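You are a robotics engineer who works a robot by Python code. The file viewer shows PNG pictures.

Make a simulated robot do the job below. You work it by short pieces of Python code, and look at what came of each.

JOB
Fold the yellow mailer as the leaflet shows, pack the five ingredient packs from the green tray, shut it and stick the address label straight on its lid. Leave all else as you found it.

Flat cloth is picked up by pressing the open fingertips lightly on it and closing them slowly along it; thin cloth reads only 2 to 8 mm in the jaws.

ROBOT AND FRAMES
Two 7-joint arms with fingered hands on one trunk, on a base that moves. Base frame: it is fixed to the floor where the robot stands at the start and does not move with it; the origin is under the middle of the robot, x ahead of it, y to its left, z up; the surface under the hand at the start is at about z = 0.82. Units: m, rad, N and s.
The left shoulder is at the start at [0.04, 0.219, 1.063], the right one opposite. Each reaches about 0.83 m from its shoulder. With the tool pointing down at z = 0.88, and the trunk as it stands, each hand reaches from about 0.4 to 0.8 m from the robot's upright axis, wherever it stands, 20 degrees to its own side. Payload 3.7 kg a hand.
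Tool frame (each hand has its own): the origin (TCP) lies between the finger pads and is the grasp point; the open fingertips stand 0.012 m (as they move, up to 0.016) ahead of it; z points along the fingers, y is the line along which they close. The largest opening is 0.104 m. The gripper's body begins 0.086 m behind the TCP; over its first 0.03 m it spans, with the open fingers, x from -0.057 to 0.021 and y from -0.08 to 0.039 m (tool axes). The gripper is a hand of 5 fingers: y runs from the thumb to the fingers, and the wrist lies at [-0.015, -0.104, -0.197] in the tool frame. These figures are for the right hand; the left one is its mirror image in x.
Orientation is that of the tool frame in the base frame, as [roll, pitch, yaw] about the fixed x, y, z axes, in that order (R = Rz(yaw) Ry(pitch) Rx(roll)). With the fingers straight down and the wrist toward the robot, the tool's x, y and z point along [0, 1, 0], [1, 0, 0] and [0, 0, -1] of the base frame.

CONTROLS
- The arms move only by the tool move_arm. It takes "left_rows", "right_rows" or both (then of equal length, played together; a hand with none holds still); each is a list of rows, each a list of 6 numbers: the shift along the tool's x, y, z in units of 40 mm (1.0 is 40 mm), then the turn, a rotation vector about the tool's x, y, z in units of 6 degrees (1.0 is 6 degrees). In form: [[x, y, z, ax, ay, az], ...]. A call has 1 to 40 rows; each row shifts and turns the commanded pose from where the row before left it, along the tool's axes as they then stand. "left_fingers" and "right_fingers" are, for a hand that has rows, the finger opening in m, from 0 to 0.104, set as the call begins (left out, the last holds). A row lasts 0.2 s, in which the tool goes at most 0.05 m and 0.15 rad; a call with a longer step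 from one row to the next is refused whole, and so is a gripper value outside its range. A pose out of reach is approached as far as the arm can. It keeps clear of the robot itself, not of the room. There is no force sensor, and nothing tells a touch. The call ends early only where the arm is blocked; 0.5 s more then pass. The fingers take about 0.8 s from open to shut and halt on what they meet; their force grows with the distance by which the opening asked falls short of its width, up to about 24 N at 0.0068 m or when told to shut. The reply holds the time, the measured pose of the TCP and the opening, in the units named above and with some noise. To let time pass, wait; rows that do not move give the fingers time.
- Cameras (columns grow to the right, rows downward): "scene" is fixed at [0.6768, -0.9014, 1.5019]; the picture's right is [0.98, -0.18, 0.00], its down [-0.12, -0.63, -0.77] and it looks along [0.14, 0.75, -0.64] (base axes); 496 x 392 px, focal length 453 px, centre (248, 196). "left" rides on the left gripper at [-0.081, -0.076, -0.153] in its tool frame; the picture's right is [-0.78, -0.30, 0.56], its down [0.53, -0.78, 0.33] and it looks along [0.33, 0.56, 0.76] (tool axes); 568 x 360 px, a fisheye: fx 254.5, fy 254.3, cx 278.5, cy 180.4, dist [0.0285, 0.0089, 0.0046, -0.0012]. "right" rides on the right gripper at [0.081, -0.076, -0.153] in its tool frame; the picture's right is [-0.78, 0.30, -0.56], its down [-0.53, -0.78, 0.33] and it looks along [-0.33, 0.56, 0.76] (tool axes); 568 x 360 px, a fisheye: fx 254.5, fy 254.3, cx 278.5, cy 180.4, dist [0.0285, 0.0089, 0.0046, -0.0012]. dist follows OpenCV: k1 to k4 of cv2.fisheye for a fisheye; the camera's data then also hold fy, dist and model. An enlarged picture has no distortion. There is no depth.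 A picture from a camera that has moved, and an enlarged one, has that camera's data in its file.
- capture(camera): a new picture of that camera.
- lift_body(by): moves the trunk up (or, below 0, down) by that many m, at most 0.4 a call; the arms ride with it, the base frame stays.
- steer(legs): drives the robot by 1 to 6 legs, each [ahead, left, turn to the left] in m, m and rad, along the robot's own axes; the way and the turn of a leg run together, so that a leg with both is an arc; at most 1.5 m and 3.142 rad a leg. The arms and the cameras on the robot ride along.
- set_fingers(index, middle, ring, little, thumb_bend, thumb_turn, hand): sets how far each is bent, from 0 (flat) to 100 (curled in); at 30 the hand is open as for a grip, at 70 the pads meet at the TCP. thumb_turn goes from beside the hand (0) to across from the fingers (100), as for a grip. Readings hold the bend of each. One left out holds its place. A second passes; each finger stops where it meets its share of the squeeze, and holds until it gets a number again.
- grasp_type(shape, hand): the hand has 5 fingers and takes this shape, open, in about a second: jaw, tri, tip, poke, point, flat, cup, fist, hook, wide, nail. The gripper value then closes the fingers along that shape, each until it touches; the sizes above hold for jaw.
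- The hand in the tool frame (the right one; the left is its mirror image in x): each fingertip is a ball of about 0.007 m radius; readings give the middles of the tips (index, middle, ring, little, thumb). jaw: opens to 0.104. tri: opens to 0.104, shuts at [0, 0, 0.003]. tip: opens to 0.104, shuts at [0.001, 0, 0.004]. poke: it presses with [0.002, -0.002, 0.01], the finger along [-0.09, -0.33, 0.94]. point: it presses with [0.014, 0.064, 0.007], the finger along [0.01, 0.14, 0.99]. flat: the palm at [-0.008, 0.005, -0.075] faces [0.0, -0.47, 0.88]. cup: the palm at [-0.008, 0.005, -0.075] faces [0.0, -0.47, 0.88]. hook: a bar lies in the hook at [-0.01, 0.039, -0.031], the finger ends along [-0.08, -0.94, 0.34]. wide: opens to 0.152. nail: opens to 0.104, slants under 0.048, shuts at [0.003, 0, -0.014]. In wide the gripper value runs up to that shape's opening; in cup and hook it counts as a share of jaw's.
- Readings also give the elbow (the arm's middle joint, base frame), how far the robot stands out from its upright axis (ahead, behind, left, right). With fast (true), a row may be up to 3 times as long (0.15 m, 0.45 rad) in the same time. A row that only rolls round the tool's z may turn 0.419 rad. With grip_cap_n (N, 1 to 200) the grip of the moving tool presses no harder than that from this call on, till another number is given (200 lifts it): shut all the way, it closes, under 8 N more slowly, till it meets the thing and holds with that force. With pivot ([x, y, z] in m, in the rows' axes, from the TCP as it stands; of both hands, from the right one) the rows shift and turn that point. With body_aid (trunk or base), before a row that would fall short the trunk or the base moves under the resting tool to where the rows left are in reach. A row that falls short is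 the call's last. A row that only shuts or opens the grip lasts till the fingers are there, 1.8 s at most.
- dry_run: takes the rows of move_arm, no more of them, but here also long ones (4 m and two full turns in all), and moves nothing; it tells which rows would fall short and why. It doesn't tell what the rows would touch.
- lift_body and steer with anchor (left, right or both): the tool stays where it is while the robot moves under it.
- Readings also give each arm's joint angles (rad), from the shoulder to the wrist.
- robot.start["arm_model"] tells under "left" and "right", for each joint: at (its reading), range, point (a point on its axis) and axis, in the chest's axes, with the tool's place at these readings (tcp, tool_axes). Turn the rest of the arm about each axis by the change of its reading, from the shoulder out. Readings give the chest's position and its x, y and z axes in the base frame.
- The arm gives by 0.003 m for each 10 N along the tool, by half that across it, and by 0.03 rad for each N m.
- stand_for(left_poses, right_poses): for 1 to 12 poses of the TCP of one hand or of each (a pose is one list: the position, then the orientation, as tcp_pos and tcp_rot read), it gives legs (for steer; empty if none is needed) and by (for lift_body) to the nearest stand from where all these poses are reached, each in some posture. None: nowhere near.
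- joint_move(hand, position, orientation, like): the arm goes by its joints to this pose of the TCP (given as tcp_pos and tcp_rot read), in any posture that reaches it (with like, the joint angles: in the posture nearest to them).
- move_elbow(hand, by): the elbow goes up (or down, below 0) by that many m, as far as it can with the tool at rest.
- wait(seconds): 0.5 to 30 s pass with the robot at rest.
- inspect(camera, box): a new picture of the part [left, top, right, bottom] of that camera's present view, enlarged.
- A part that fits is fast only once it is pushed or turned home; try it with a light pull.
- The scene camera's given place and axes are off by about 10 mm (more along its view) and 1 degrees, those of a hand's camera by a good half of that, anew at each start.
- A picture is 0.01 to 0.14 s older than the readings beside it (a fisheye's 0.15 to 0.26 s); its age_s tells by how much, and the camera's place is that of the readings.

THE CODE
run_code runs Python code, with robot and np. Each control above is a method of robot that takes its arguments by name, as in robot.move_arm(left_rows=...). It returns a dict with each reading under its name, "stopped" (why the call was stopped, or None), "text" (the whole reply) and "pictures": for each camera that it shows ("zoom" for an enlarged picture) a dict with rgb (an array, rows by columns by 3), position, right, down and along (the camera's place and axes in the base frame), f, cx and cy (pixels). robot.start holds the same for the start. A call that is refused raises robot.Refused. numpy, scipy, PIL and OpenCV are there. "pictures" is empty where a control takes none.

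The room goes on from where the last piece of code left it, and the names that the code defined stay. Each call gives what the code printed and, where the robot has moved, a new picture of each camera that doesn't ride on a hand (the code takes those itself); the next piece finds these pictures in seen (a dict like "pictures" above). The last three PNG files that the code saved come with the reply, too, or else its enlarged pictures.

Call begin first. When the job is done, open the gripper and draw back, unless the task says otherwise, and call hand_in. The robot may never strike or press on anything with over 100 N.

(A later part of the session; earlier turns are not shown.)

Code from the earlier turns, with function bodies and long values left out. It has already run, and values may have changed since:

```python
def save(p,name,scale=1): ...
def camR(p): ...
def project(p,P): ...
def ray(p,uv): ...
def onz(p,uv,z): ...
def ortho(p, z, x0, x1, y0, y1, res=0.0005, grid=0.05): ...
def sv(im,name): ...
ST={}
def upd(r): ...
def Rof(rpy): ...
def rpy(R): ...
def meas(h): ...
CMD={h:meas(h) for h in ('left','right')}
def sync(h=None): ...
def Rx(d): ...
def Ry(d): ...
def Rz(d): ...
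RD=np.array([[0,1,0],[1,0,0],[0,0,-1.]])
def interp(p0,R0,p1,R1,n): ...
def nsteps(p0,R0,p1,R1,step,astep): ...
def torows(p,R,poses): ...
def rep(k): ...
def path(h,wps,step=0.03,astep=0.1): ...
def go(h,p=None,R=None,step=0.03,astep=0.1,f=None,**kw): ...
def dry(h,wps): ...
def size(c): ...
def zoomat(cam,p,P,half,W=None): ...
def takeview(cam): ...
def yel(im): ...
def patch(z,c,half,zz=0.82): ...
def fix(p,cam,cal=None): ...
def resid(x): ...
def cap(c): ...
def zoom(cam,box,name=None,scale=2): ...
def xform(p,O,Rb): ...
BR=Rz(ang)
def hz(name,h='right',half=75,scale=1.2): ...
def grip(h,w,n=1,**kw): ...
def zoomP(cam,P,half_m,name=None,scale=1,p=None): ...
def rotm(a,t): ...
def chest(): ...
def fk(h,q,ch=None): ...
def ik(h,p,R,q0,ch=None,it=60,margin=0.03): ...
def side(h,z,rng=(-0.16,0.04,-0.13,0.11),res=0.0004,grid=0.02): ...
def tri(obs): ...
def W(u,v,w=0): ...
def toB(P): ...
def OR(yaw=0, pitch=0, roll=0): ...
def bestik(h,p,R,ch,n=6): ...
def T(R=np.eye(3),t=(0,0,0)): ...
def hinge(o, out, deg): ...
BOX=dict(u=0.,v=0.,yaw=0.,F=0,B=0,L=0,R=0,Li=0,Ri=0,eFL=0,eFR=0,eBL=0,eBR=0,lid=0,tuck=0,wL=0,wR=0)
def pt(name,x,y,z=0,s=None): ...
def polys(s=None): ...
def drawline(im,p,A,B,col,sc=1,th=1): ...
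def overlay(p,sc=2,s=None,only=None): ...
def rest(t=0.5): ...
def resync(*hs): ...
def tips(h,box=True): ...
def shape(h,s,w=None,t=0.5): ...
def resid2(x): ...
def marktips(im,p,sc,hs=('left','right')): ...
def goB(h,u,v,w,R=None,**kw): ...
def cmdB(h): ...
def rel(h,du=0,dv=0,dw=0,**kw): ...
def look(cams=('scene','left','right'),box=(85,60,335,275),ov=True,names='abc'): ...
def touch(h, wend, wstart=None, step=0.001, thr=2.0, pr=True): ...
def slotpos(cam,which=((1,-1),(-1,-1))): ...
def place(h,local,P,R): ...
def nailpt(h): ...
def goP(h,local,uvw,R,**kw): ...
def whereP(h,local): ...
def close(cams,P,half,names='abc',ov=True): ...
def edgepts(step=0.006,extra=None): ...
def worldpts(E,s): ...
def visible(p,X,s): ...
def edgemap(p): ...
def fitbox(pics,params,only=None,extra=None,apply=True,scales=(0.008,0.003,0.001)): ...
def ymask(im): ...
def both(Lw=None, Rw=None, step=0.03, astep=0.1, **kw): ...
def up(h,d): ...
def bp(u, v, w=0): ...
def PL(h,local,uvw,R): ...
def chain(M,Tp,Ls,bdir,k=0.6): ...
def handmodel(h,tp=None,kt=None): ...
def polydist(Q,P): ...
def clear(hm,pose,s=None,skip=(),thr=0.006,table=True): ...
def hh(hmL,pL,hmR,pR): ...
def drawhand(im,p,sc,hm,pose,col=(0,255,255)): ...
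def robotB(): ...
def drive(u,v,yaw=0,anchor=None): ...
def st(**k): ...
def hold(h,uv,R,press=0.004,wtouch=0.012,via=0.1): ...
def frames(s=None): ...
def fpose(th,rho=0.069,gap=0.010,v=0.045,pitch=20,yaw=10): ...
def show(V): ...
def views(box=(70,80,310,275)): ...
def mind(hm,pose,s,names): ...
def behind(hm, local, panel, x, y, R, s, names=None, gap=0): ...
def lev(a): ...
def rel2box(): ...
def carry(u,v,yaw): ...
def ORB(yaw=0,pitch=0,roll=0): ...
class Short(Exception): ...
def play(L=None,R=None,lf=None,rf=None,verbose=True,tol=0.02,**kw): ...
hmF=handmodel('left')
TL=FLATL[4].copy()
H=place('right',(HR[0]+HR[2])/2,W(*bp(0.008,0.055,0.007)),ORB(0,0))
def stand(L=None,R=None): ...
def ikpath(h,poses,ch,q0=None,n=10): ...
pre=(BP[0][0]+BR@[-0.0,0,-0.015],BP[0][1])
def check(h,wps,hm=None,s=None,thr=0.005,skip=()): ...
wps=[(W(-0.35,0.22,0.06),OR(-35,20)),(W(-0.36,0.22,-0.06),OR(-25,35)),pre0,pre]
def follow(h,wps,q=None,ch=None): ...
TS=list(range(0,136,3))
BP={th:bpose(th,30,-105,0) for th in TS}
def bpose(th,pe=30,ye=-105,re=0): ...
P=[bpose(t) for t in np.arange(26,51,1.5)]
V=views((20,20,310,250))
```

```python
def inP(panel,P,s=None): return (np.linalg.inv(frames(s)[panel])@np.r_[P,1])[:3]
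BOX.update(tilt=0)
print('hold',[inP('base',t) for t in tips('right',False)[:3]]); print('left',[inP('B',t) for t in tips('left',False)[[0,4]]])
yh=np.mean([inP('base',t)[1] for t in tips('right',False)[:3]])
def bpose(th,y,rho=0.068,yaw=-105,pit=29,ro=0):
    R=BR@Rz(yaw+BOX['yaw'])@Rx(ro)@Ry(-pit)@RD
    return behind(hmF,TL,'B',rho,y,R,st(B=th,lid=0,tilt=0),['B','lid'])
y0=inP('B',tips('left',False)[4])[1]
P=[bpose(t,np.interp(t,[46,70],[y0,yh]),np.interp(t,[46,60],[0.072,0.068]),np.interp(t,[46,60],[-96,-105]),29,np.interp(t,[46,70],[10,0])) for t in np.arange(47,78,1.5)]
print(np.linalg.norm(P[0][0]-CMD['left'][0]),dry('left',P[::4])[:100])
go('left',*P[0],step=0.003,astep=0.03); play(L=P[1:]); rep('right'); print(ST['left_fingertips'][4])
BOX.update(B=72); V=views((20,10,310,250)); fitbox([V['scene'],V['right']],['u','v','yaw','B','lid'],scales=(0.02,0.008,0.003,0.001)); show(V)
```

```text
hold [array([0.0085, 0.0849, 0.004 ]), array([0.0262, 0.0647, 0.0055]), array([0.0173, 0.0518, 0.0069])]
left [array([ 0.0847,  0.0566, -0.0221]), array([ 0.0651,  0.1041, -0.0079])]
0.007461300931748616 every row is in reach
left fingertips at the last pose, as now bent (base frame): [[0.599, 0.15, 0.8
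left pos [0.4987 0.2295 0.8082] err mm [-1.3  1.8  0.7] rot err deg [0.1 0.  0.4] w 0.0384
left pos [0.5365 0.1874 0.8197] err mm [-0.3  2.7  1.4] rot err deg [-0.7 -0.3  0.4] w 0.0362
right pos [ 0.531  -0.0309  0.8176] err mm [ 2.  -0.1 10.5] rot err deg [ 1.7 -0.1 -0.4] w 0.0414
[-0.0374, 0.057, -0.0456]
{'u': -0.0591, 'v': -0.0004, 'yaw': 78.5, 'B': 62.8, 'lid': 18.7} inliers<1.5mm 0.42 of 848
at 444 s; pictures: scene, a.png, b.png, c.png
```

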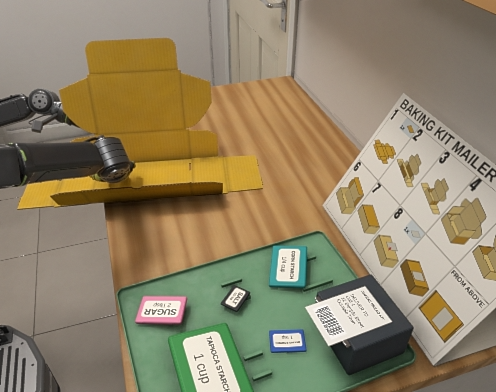

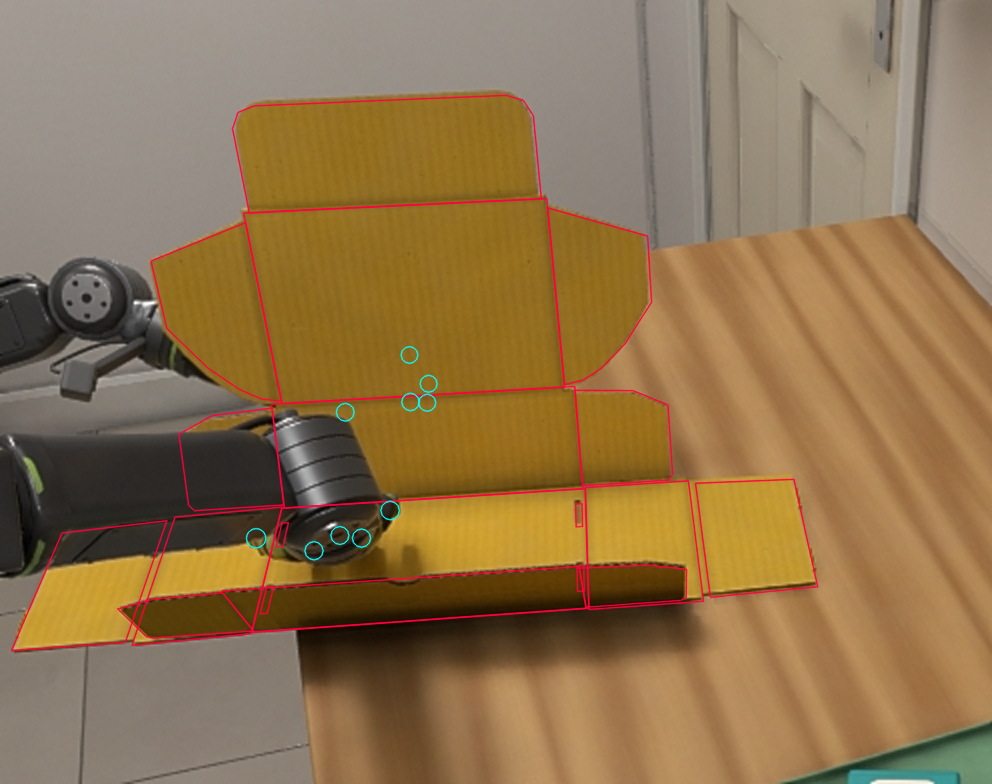

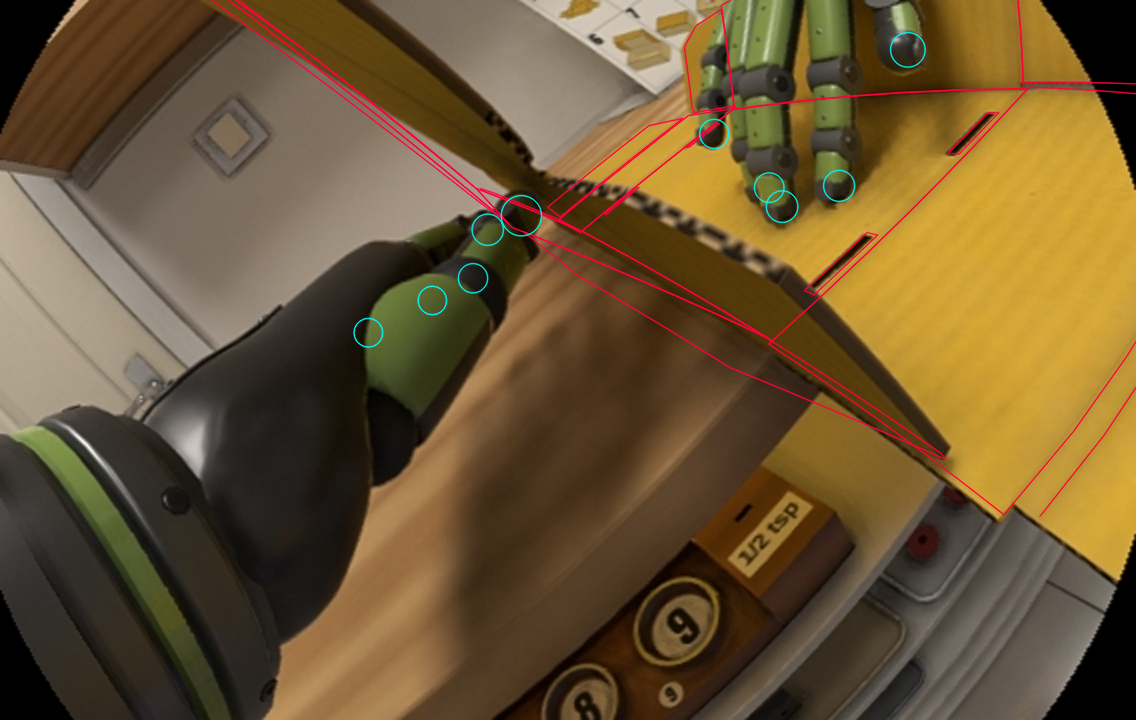

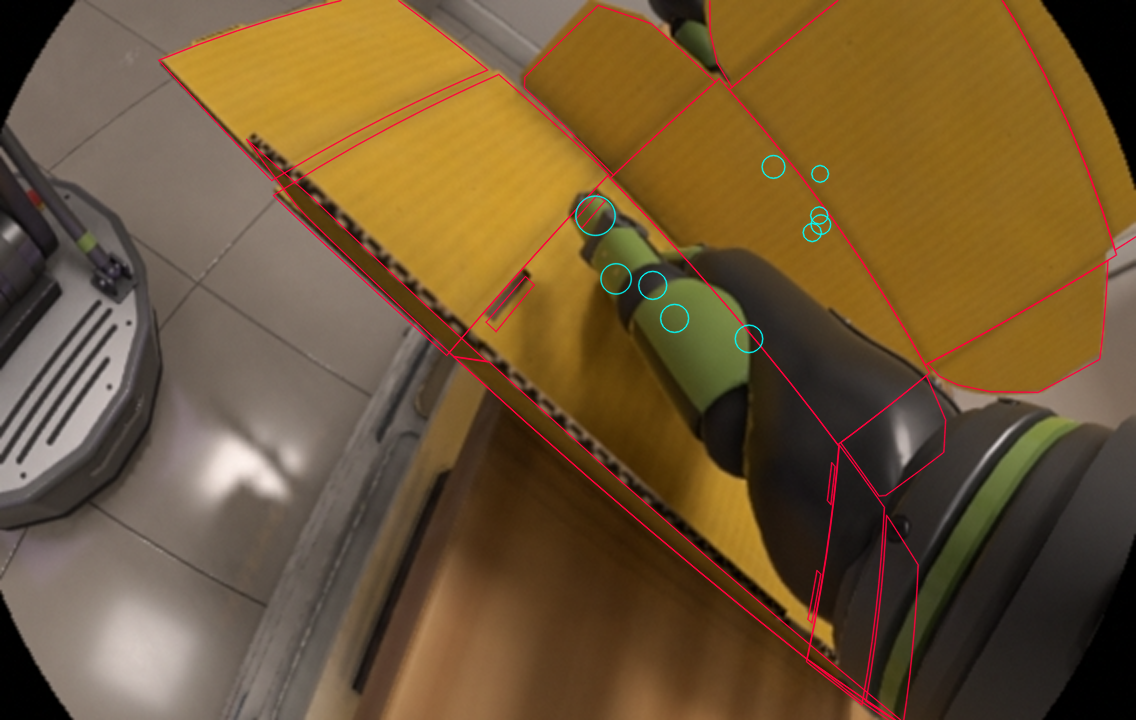

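```python
BOX.update(B=74,lid=0); fitbox(list(V.values()),['u','v','yaw','B'])
hmH=handmodel('right')
for b in (110,120,125,130): print(b,clear(hmH,meas('right'),st(B=b,lid=3),skip=['base'],thr=0.03,table=False))
P=[bpose(t,yh) for t in np.arange(79,106,2.)]
play(L=P); rep('right')
BOX.update(B=101); V=views((20,10,310,250)); fitbox(list(V.values()),['u','v','yaw','B']); show(V)
```

```text
{'u': -0.0589, 'v': 0.0007, 'yaw': 78.8, 'B': 74.0} inliers<1.5mm 0.43 of 1141
110 {'palm-F': 17.5, 'wrist-F': 21.2, 'thumb1-F': 10.8, 'index3-L': 26.9}
120 {'palm-F': 17.5, 'wrist-F': 21.2, 'thumb1-F': 10.8, 'little3-B': 29.9, 'index3-L': 26.9}
125 {'palm-F': 17.5, 'wrist-F': 21.2, 'thumb1-F': 10.8, 'middle1-B': 28.9, 'middle2-B': 28.5, 'little2-B': 25.8, 'middle3-B': 29.3, 'little3-B': 24.6, 'middle1-lid': 29.0, 'middle2-lid': 29.7, 'little2-lid': 26.2, 'little1-lid': 29.6, 'little3-lid': 27.0, 'index3-L': 26.9}
130 {'palm-F': 17.5, 'wrist-F': 21.2, 'thumb1-F': 10.8, 'middle1-B': 21.9, 'middle2-B': 22.6, 'ring3-B': 29.2, 'little2-B': 19.0, 'ring2-B': 25.6, 'middle3-B': 24.8, 'little1-B': 26.7, 'little3-B': 18.9, 'ring1-B': 24.9, 'middle1-lid': 21.9, 'middle2-lid': 22.6, 'little2-lid': 19.1, 'ring2-lid': 25.3, 'palm-lid': 27.6, 'little1-lid': 20.8, 'little3-lid': 19.9, 'ring1-lid': 24.6, 'wrist-lid': 24.7, 'wrist-tuck': 9.9, 'index3-L': 26.9}
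left pos [0.5301 0.1535 0.825 ] err mm [0.4 1.9 2.4] rot err deg [-0.5 -0.3  0.1] w 0.0357
right pos [ 0.5311 -0.031   0.8172] err mm [ 2.1 -0.2 10.1] rot err deg [ 1.9 -0.1 -0.3] w 0.0409
{'u': -0.0594, 'v': 0.0023, 'yaw': 78.8, 'B': 101.5} inliers<1.5mm 0.43 of 1105
at 447 s; pictures: scene, a.png, b.png, c.png
```

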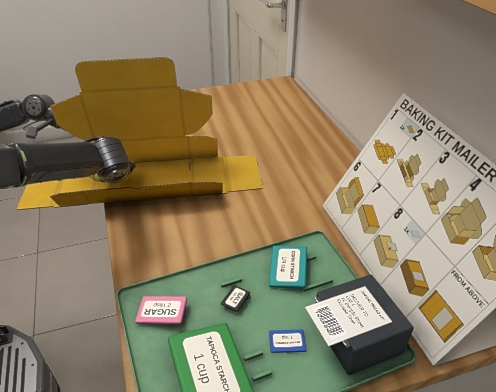

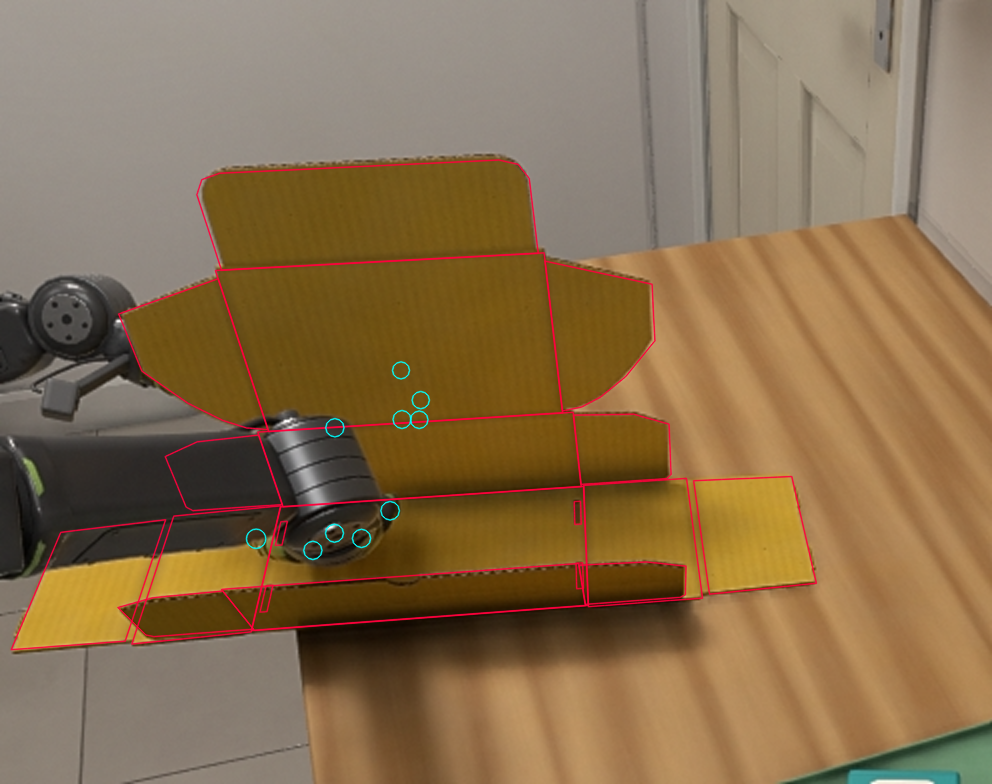

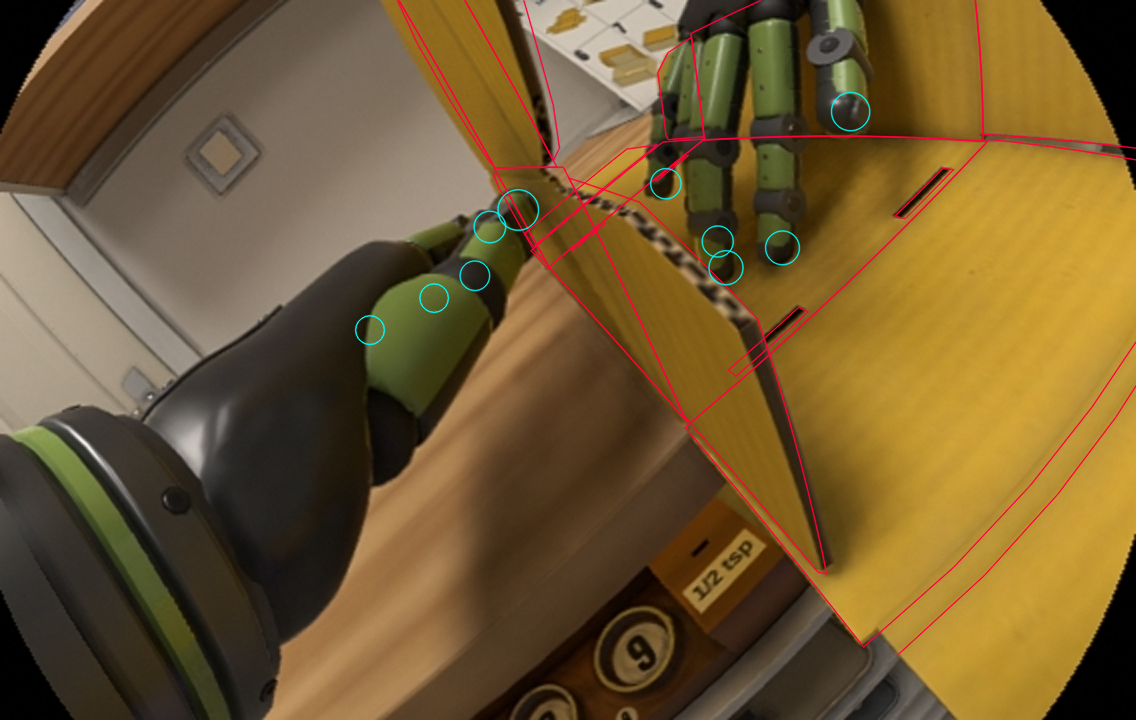

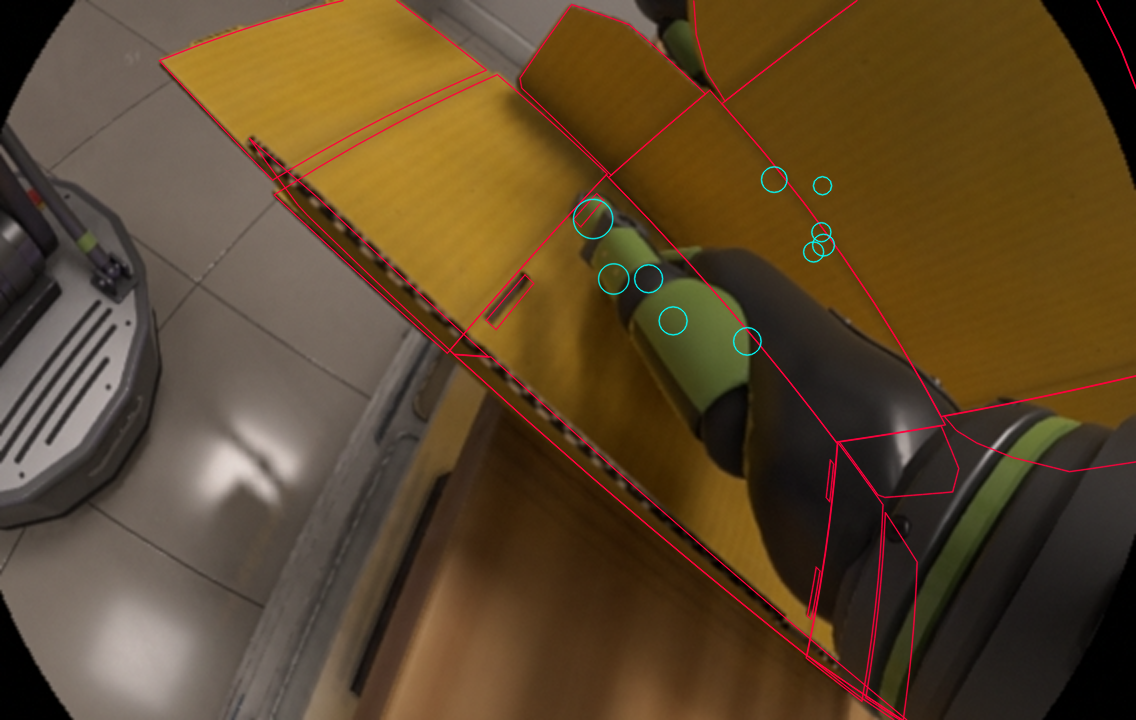

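```python
play(L=[bpose(t,yh) for t in np.arange(107,125.1,2.)]); rest(2)
BOX.update(B=121); V=views((20,10,310,250)); fitbox(list(V.values()),['u','v','yaw','B','lid'])
play(L=[bpose(t,yh) for t in np.arange(121,66,-4.)]); rest(2)
BOX.update(B=86,lid=0); V=views((20,10,310,250)); fitbox(list(V.values()),['u','v','yaw','B','lid'],scales=(0.015,0.008,0.003,0.001)); show(V)
```

```text
left pos [0.528  0.1326 0.8199] err mm [0.8 2.2 4.1] rot err deg [-0.7 -0.6 -0. ] w 0.0357
{'u': -0.0592, 'v': 0.0007, 'yaw': 78.9, 'B': 118.5, 'lid': 0.7} inliers<1.5mm 0.42 of 1109
left pos [0.5323 0.194  0.8161] err mm [-0.6  0.9  1.9] rot err deg [-0.3 -0.2 -0.2] w 0.0386
{'u': -0.0595, 'v': 0.0, 'yaw': 79.2, 'B': 79.1, 'lid': 9.0} inliers<1.5mm 0.37 of 1048
at 457 s; pictures: scene, a.png, b.png, c.png
```

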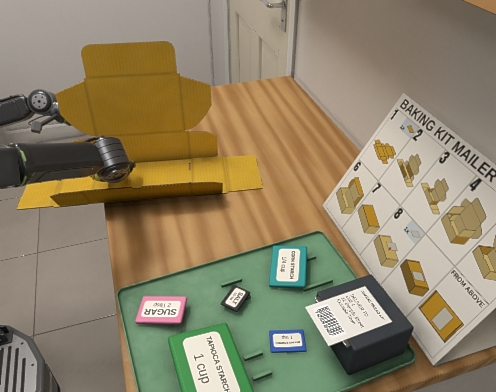

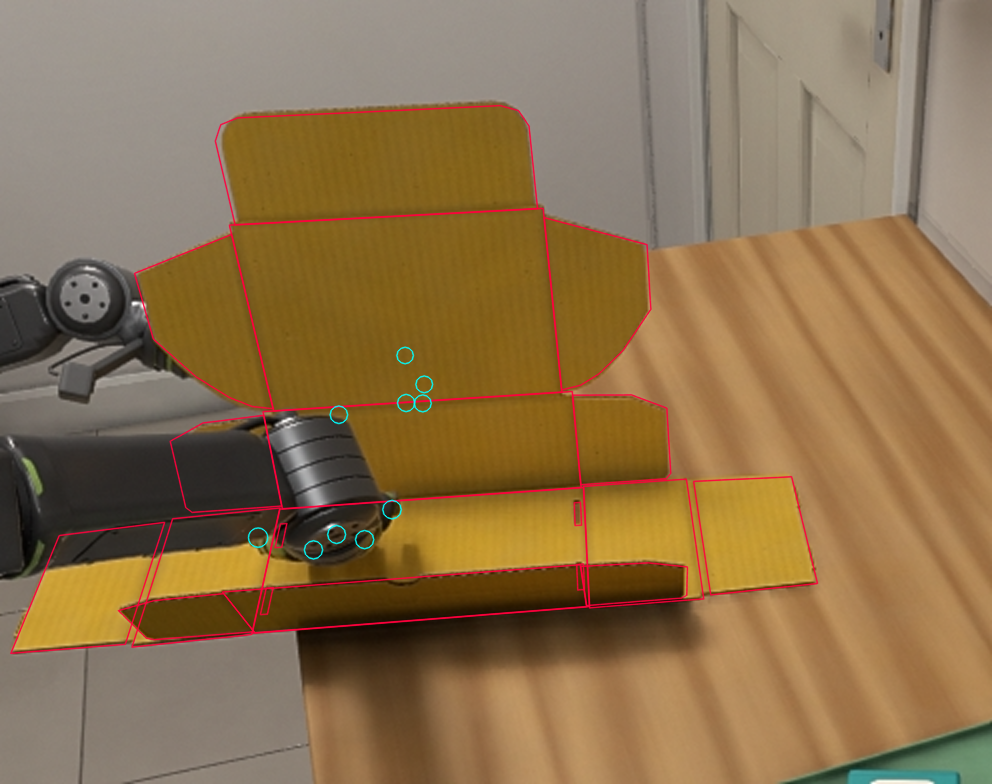

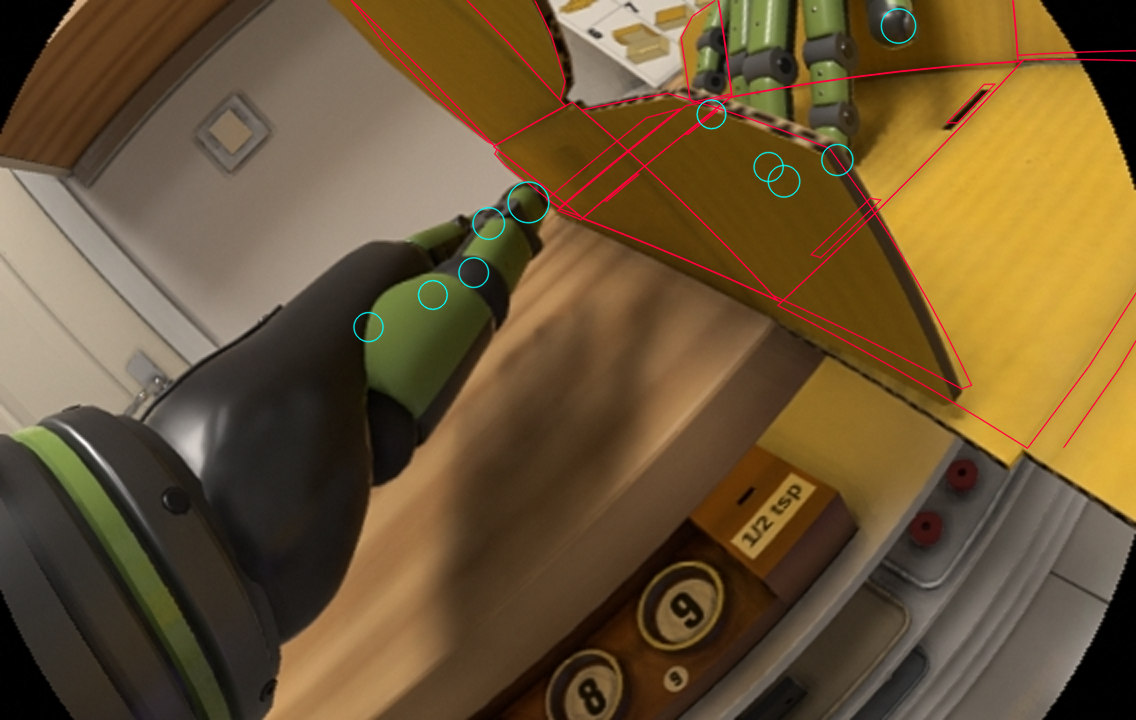

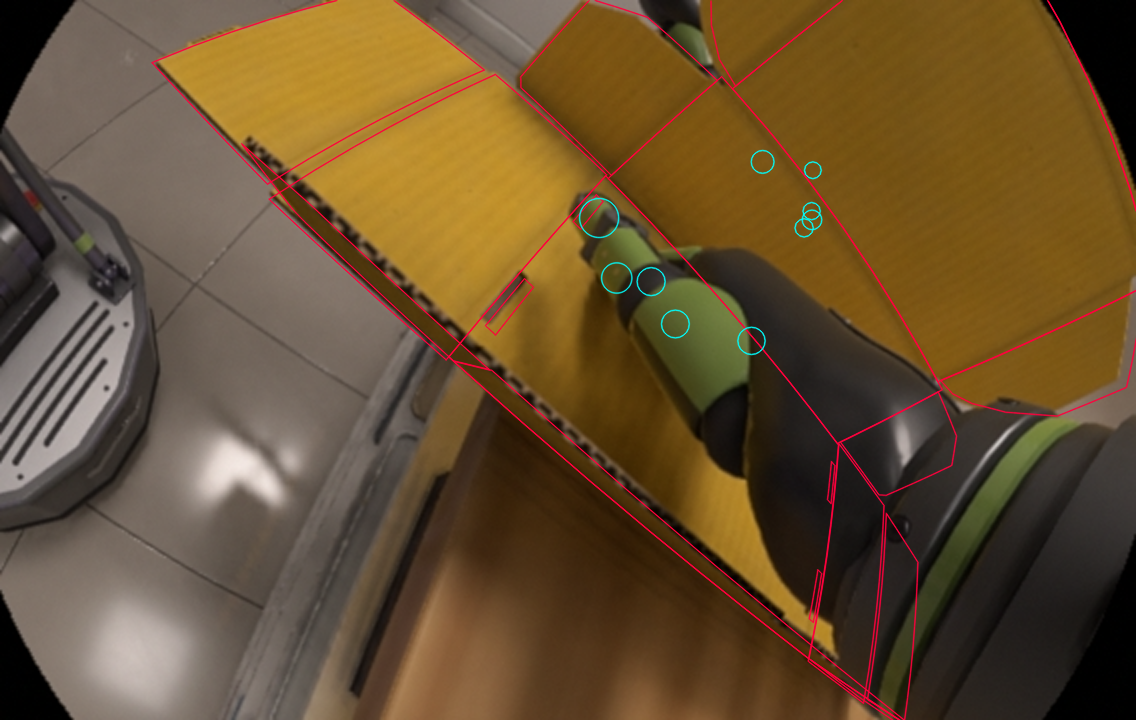

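```python
BOX.update(B=85,lid=0); fitbox(list(V.values()),['u','v','yaw','B']); fitbox([V['scene']],['u','v','yaw','B'],apply=False); fitbox([V['left'],V['right']],['u','v','yaw','B'],apply=False)
BOX.update(u=-0.0594,v=0.001,yaw=78.8)
play(L=[bpose(t,yh) for t in list(np.arange(73,120,4.))+list(np.arange(121,131.1,2.))]); rest(2)
BOX.update(B=125); V=views((20,10,310,250)); fitbox(list(V.values()),['u','v','yaw','B'],apply=False)
play(L=[bpose(t,yh) for t in np.arange(127,70,-4.)]); rest(2)
BOX.update(B=90,lid=0); V=views((20,10,310,250)); fitbox(list(V.values()),['u','v','yaw','B']); show(V)
```

```text
{'u': -0.0591, 'v': 0.0002, 'yaw': 79.2, 'B': 82.3} inliers<1.5mm 0.36 of 1022
{'u': -0.0591, 'v': -0.0005, 'yaw': 79.3, 'B': 86.1} inliers<1.5mm 0.50 of 480
{'u': -0.0612, 'v': 0.0037, 'yaw': 79.0, 'B': 82.9} inliers<1.5mm 0.40 of 548
left pos [0.5266 0.1239 0.8143] err mm [-0.2  1.   2.1] rot err deg [-0.4 -0.2 -0.1] w 0.0363
{'u': -0.0592, 'v': 0.0007, 'yaw': 79.0, 'B': 127.3} inliers<1.5mm 0.37 of 1106
left pos [0.5314 0.1911 0.8169] err mm [-1.2 -0.2  1.6] rot err deg [-0.1 -0.3 -0.1] w 0.0385
{'u': -0.0592, 'v': 0.0019, 'yaw': 79.0, 'B': 99.0} inliers<1.5mm 0.40 of 1013
at 469 s; pictures: scene, a.png, b.png, c.png
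```

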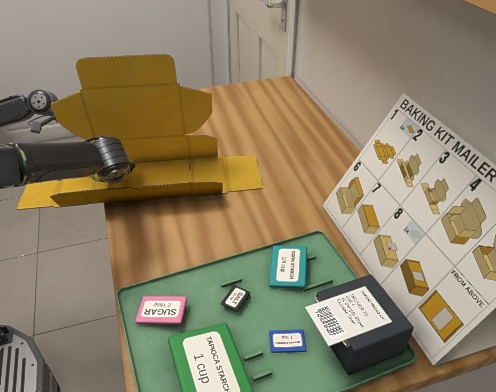

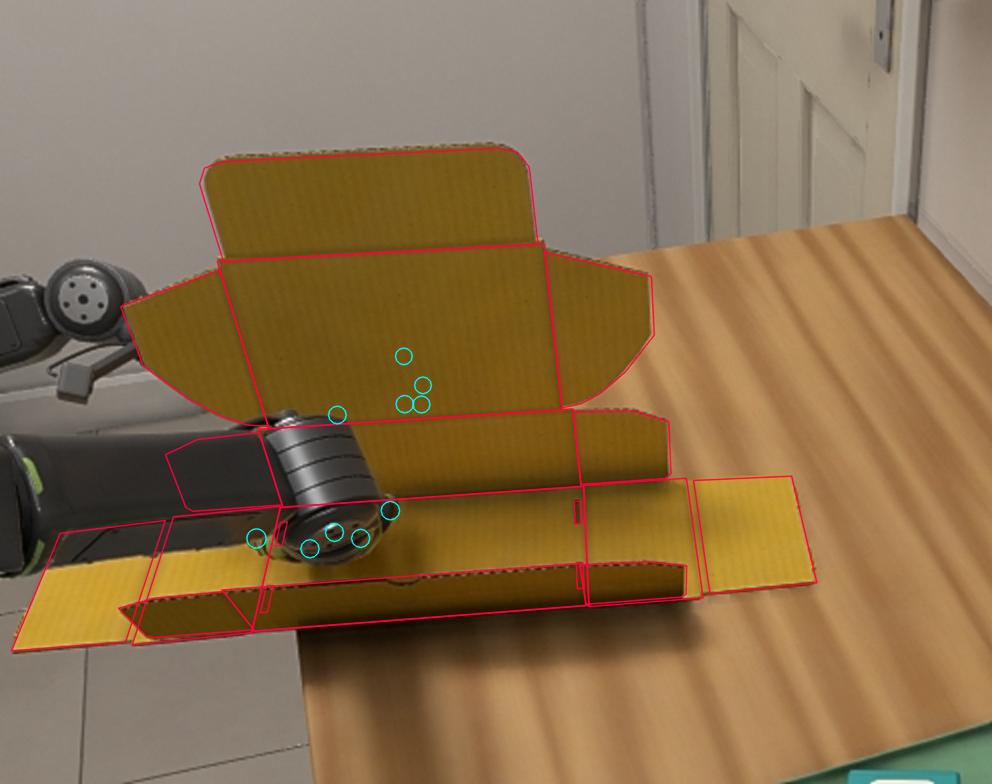

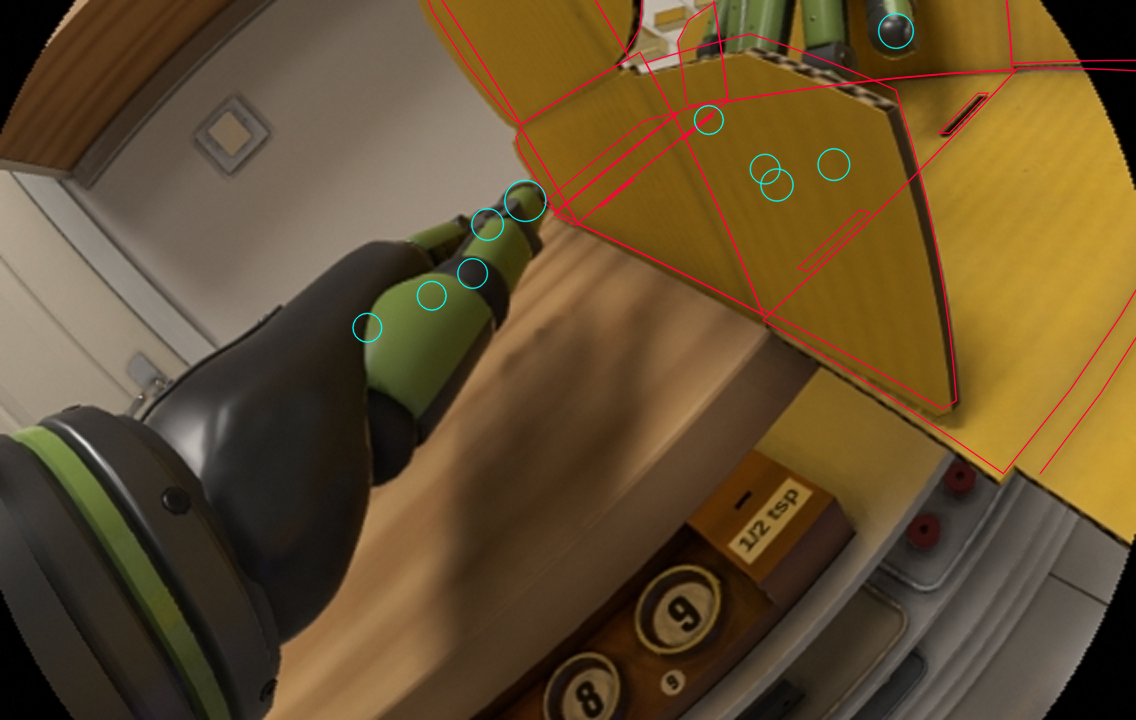

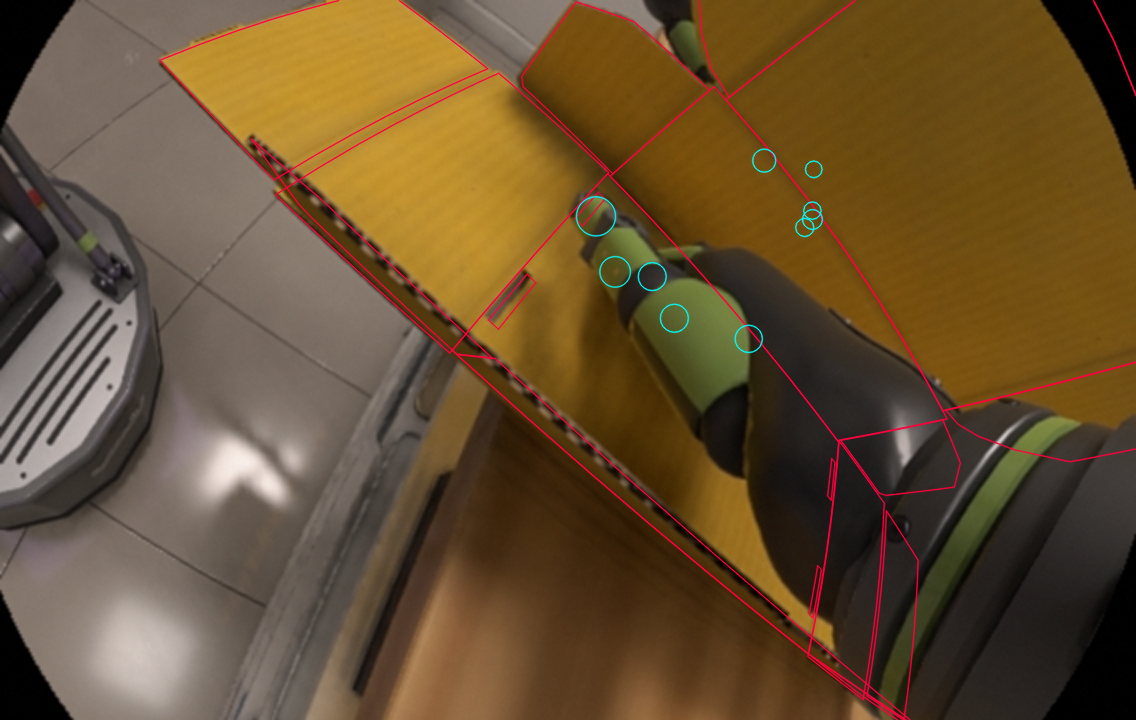

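```python
BOX['B']=97.5
b=frames()['base'][:3,:3]
go('left',CMD['left'][0]+b@[0.03,0.0,0.02],step=0.02); go('left',CMD['left'][0]+b@[0.03,0.06,0.1],OR(-35,15))
rel('right',0,0,0.012,step=0.004); go('right',CMD['right'][0]+b@[-0.03,0,0.09],step=0.02)
shape('right','jaw',0.05,0.5); shape('left','jaw',0.104,1.0)
print(cmdB('left'),cmdB('right'))
print(dry('left',[(W(-0.2,0.33,0.2),OR(-35,0))])[:100]); go('left',W(-0.2,0.33,0.2),OR(-35,0))
go('right',CMD['right'][0]+b@[-0.04,0,0.0])
drive(-0.64,0.0)
V=views((20,10,310,250)); fitbox(list(V.values()),['u','v','yaw','B','F']); show(V)
```

```text
left pos [0.5327 0.2212 0.8359] err mm [-2.3 -0.   0.6] rot err deg [-0.2 -0.3 -0.1] w 0.0385
left pos [0.4761 0.256  0.9353] err mm [-1.5  0.1  0. ] rot err deg [-0.1 -0.3  0. ] w 0.0385
right pos [ 0.5294 -0.0295  0.8235] err mm [0.4 1.3 4.4] rot err deg [ 0.3 -0.1 -0.3] w 0.0407
right pos [ 0.5283 -0.0609  0.9132] err mm [ 1.7 -0.2  4.1] rot err deg [-0.1 -0.1 -0.1] w 0.0405
[-0.1573  0.2381  0.1125] [-0.1438 -0.082   0.0863]
every row is in reach
left fingertips at the last pose, as now bent (base frame): [[0.472, 0.31, 1.0
left pos [0.4241 0.3434 1.0229] err mm [-0.9  0.9  0.1] rot err deg [-0.4 -0.5  0.1] w 0.0988
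right pos [ 0.5262 -0.1018  0.9116] err mm [ 2.8 -1.2  2.5] rot err deg [-0.1 -0.1  0.1] w 0.0485
drive None [-0.6339  0.0004] 0.20773118478032515
{'u': -0.0593, 'v': 0.002, 'yaw': 78.9, 'B': 99.1, 'F': 59.9} inliers<1.5mm 0.40 of 1108
at 485 s; pictures: scene, a.png, b.png, c.png
```

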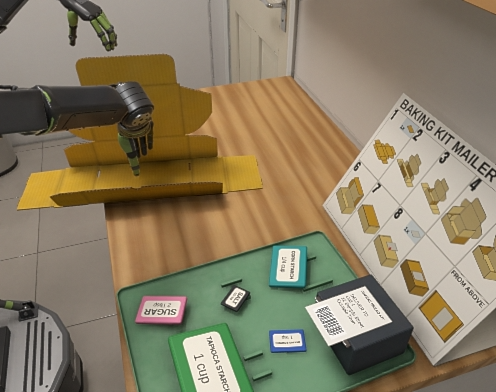

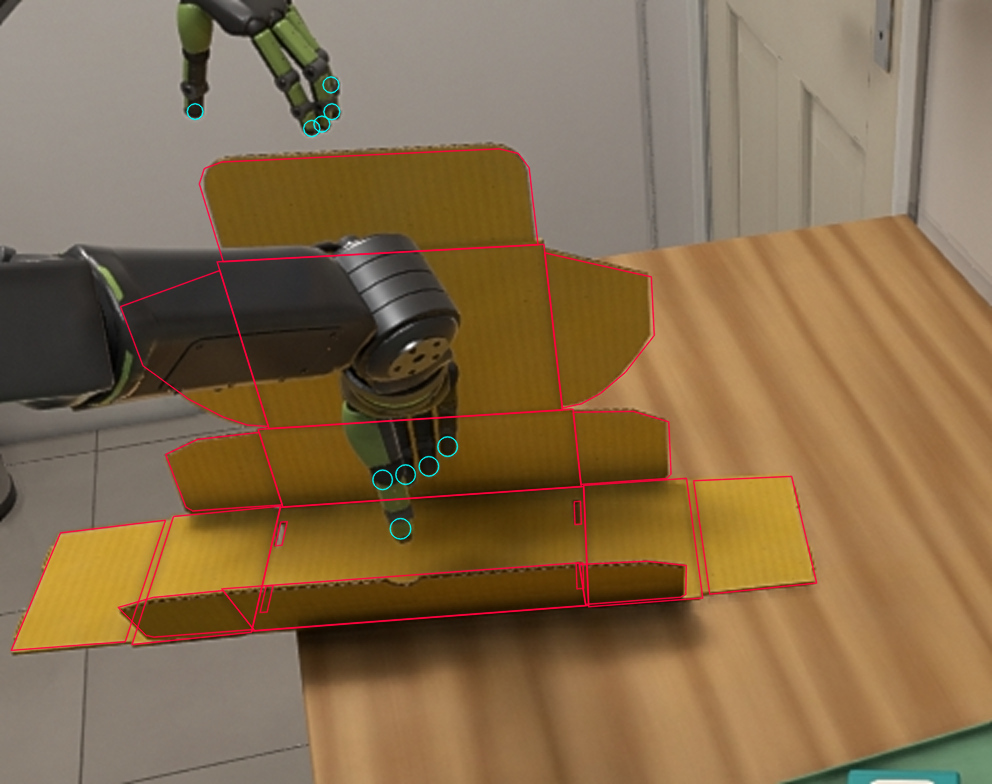

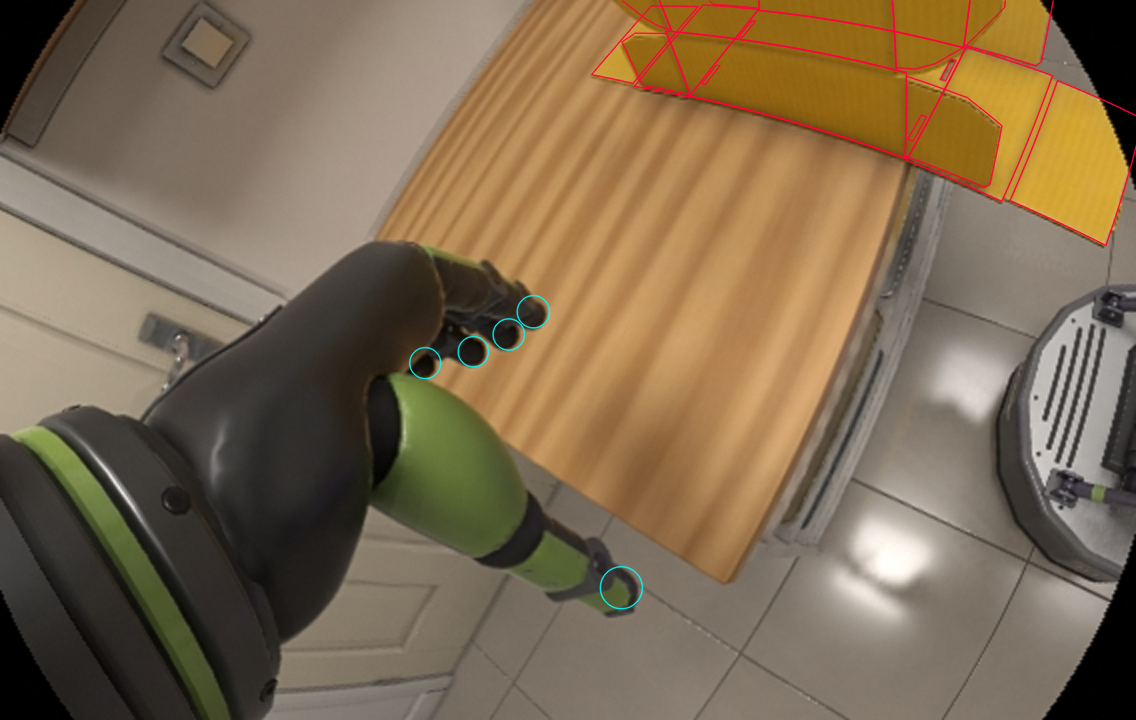

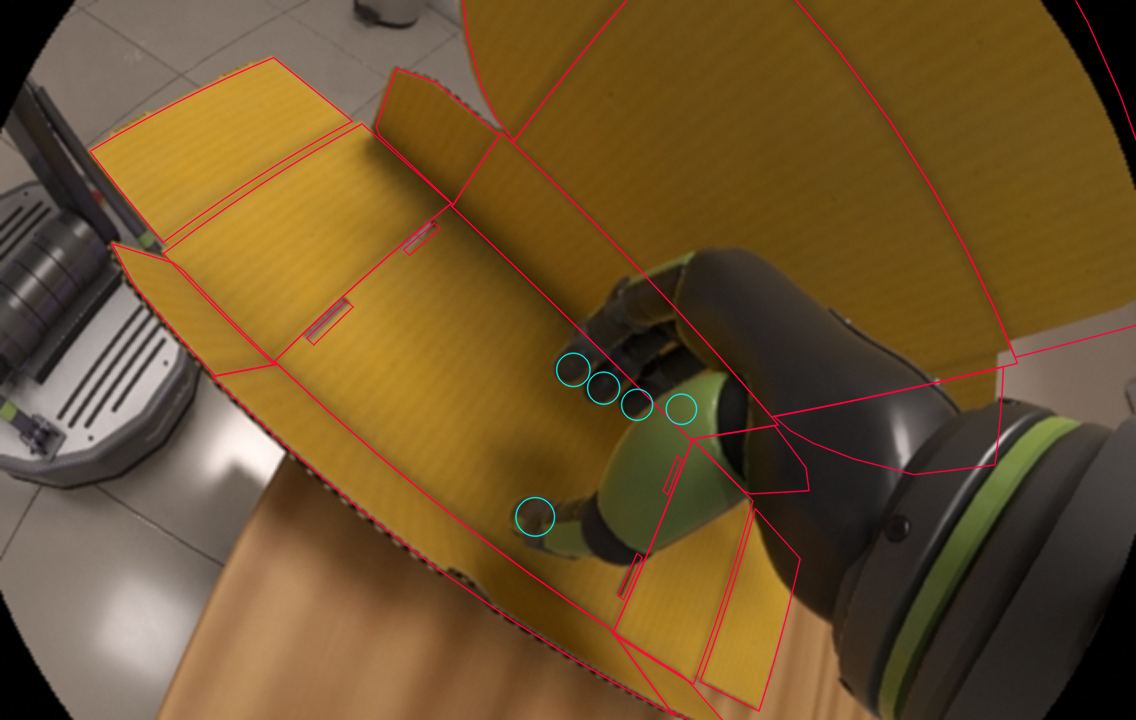

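```python
BOX['B']=98
def pinchF(rho=0.056,v=0.0,back=0.06,op=0.05):
    Rp=ORB(0,90-BOX['F']); Pp=pt('F',rho,v,-0.001); zt=Rp[:,2]
    return [(Pp-back*zt,Rp),(Pp,Rp)]
w=pinchF(); w0=[(CMD['right'][0]+[0,0,0.03],None)]
print(check('right',w0+w),dry('right',[(w0[0][0],CMD['right'][1])]+w)[:80])
play(R=path('right',w0+w[:1])); resync('right'); go('right',*w[1],step=0.012); grip('right',0.0,3); rest()
V=views((20,10,310,250)); fitbox(list(V.values()),['u','v','yaw','B','F'])
G=rel2box(); s0=dict(BOX)
PATH=[carry(np.interp(k,[0,0.4,1],[s0['u'],-0.03,-0.045]),np.interp(k,[0,0.5,1],[s0['v'],0.03,0.03]),s0['yaw']*(1-k)) for k in np.linspace(0,1,40)[1:]]
print(dry('right',PATH[2::4])[:80], [check('left',[CMD['left']],s=st(u=-0.04,v=0.03,yaw=y),thr=0.04) for y in (60,40,20,0)])
```

```text
{} every row is in reach
right fingertips at the last pose, as now bent (base frame
right pos [ 0.5886 -0.1034  0.9224] err mm [-1.5 -0.6 -0.3] rot err deg [-0.  -0.1  0.1] w 0.0485
right pos [ 0.5939 -0.0726  0.8697] err mm [ 1.3  0.3 -1.1] rot err deg [ 0.  -0.   0.1] w 0.0485
{'u': -0.0447, 'v': 0.0012, 'yaw': 70.9, 'B': 98.1, 'F': 57.1} inliers<1.5mm 0.47 of 1143
every row is in reach
right fingertips at the last pose, as now bent (base frame [{}, {}, {}, {}]
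at 493 s; pictures: scene, 749_zoom.png
```

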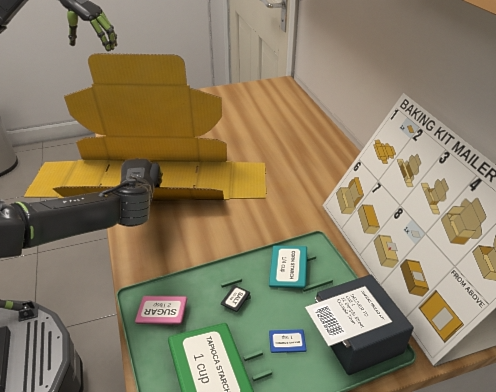

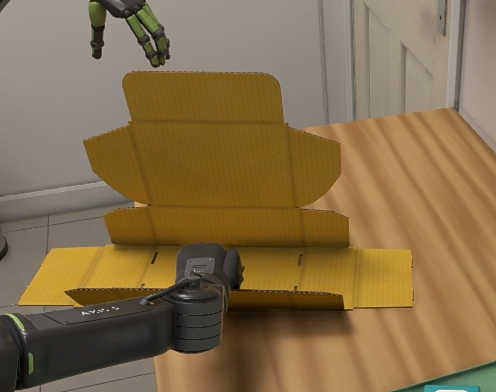

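```python
play(R=PATH); rest()
BOX.update(u=-0.045,v=0.03,yaw=3); V=views((50,10,310,270)); fitbox(list(V.values()),['u','v','yaw','B','F'],scales=(0.02,0.008,0.003,0.001)); show(V)
```

```text
right pos [0.5052 0.0495 0.872 ] err mm [0.5 0.7 1.2] rot err deg [-0.3  0.3  0.2] w 0.0002
{'u': -0.0457, 'v': 0.0268, 'yaw': -2.6, 'B': 93.5, 'F': 59.8} inliers<1.5mm 0.47 of 1148
at 503 s; pictures: scene, a.png, b.png, c.png
```

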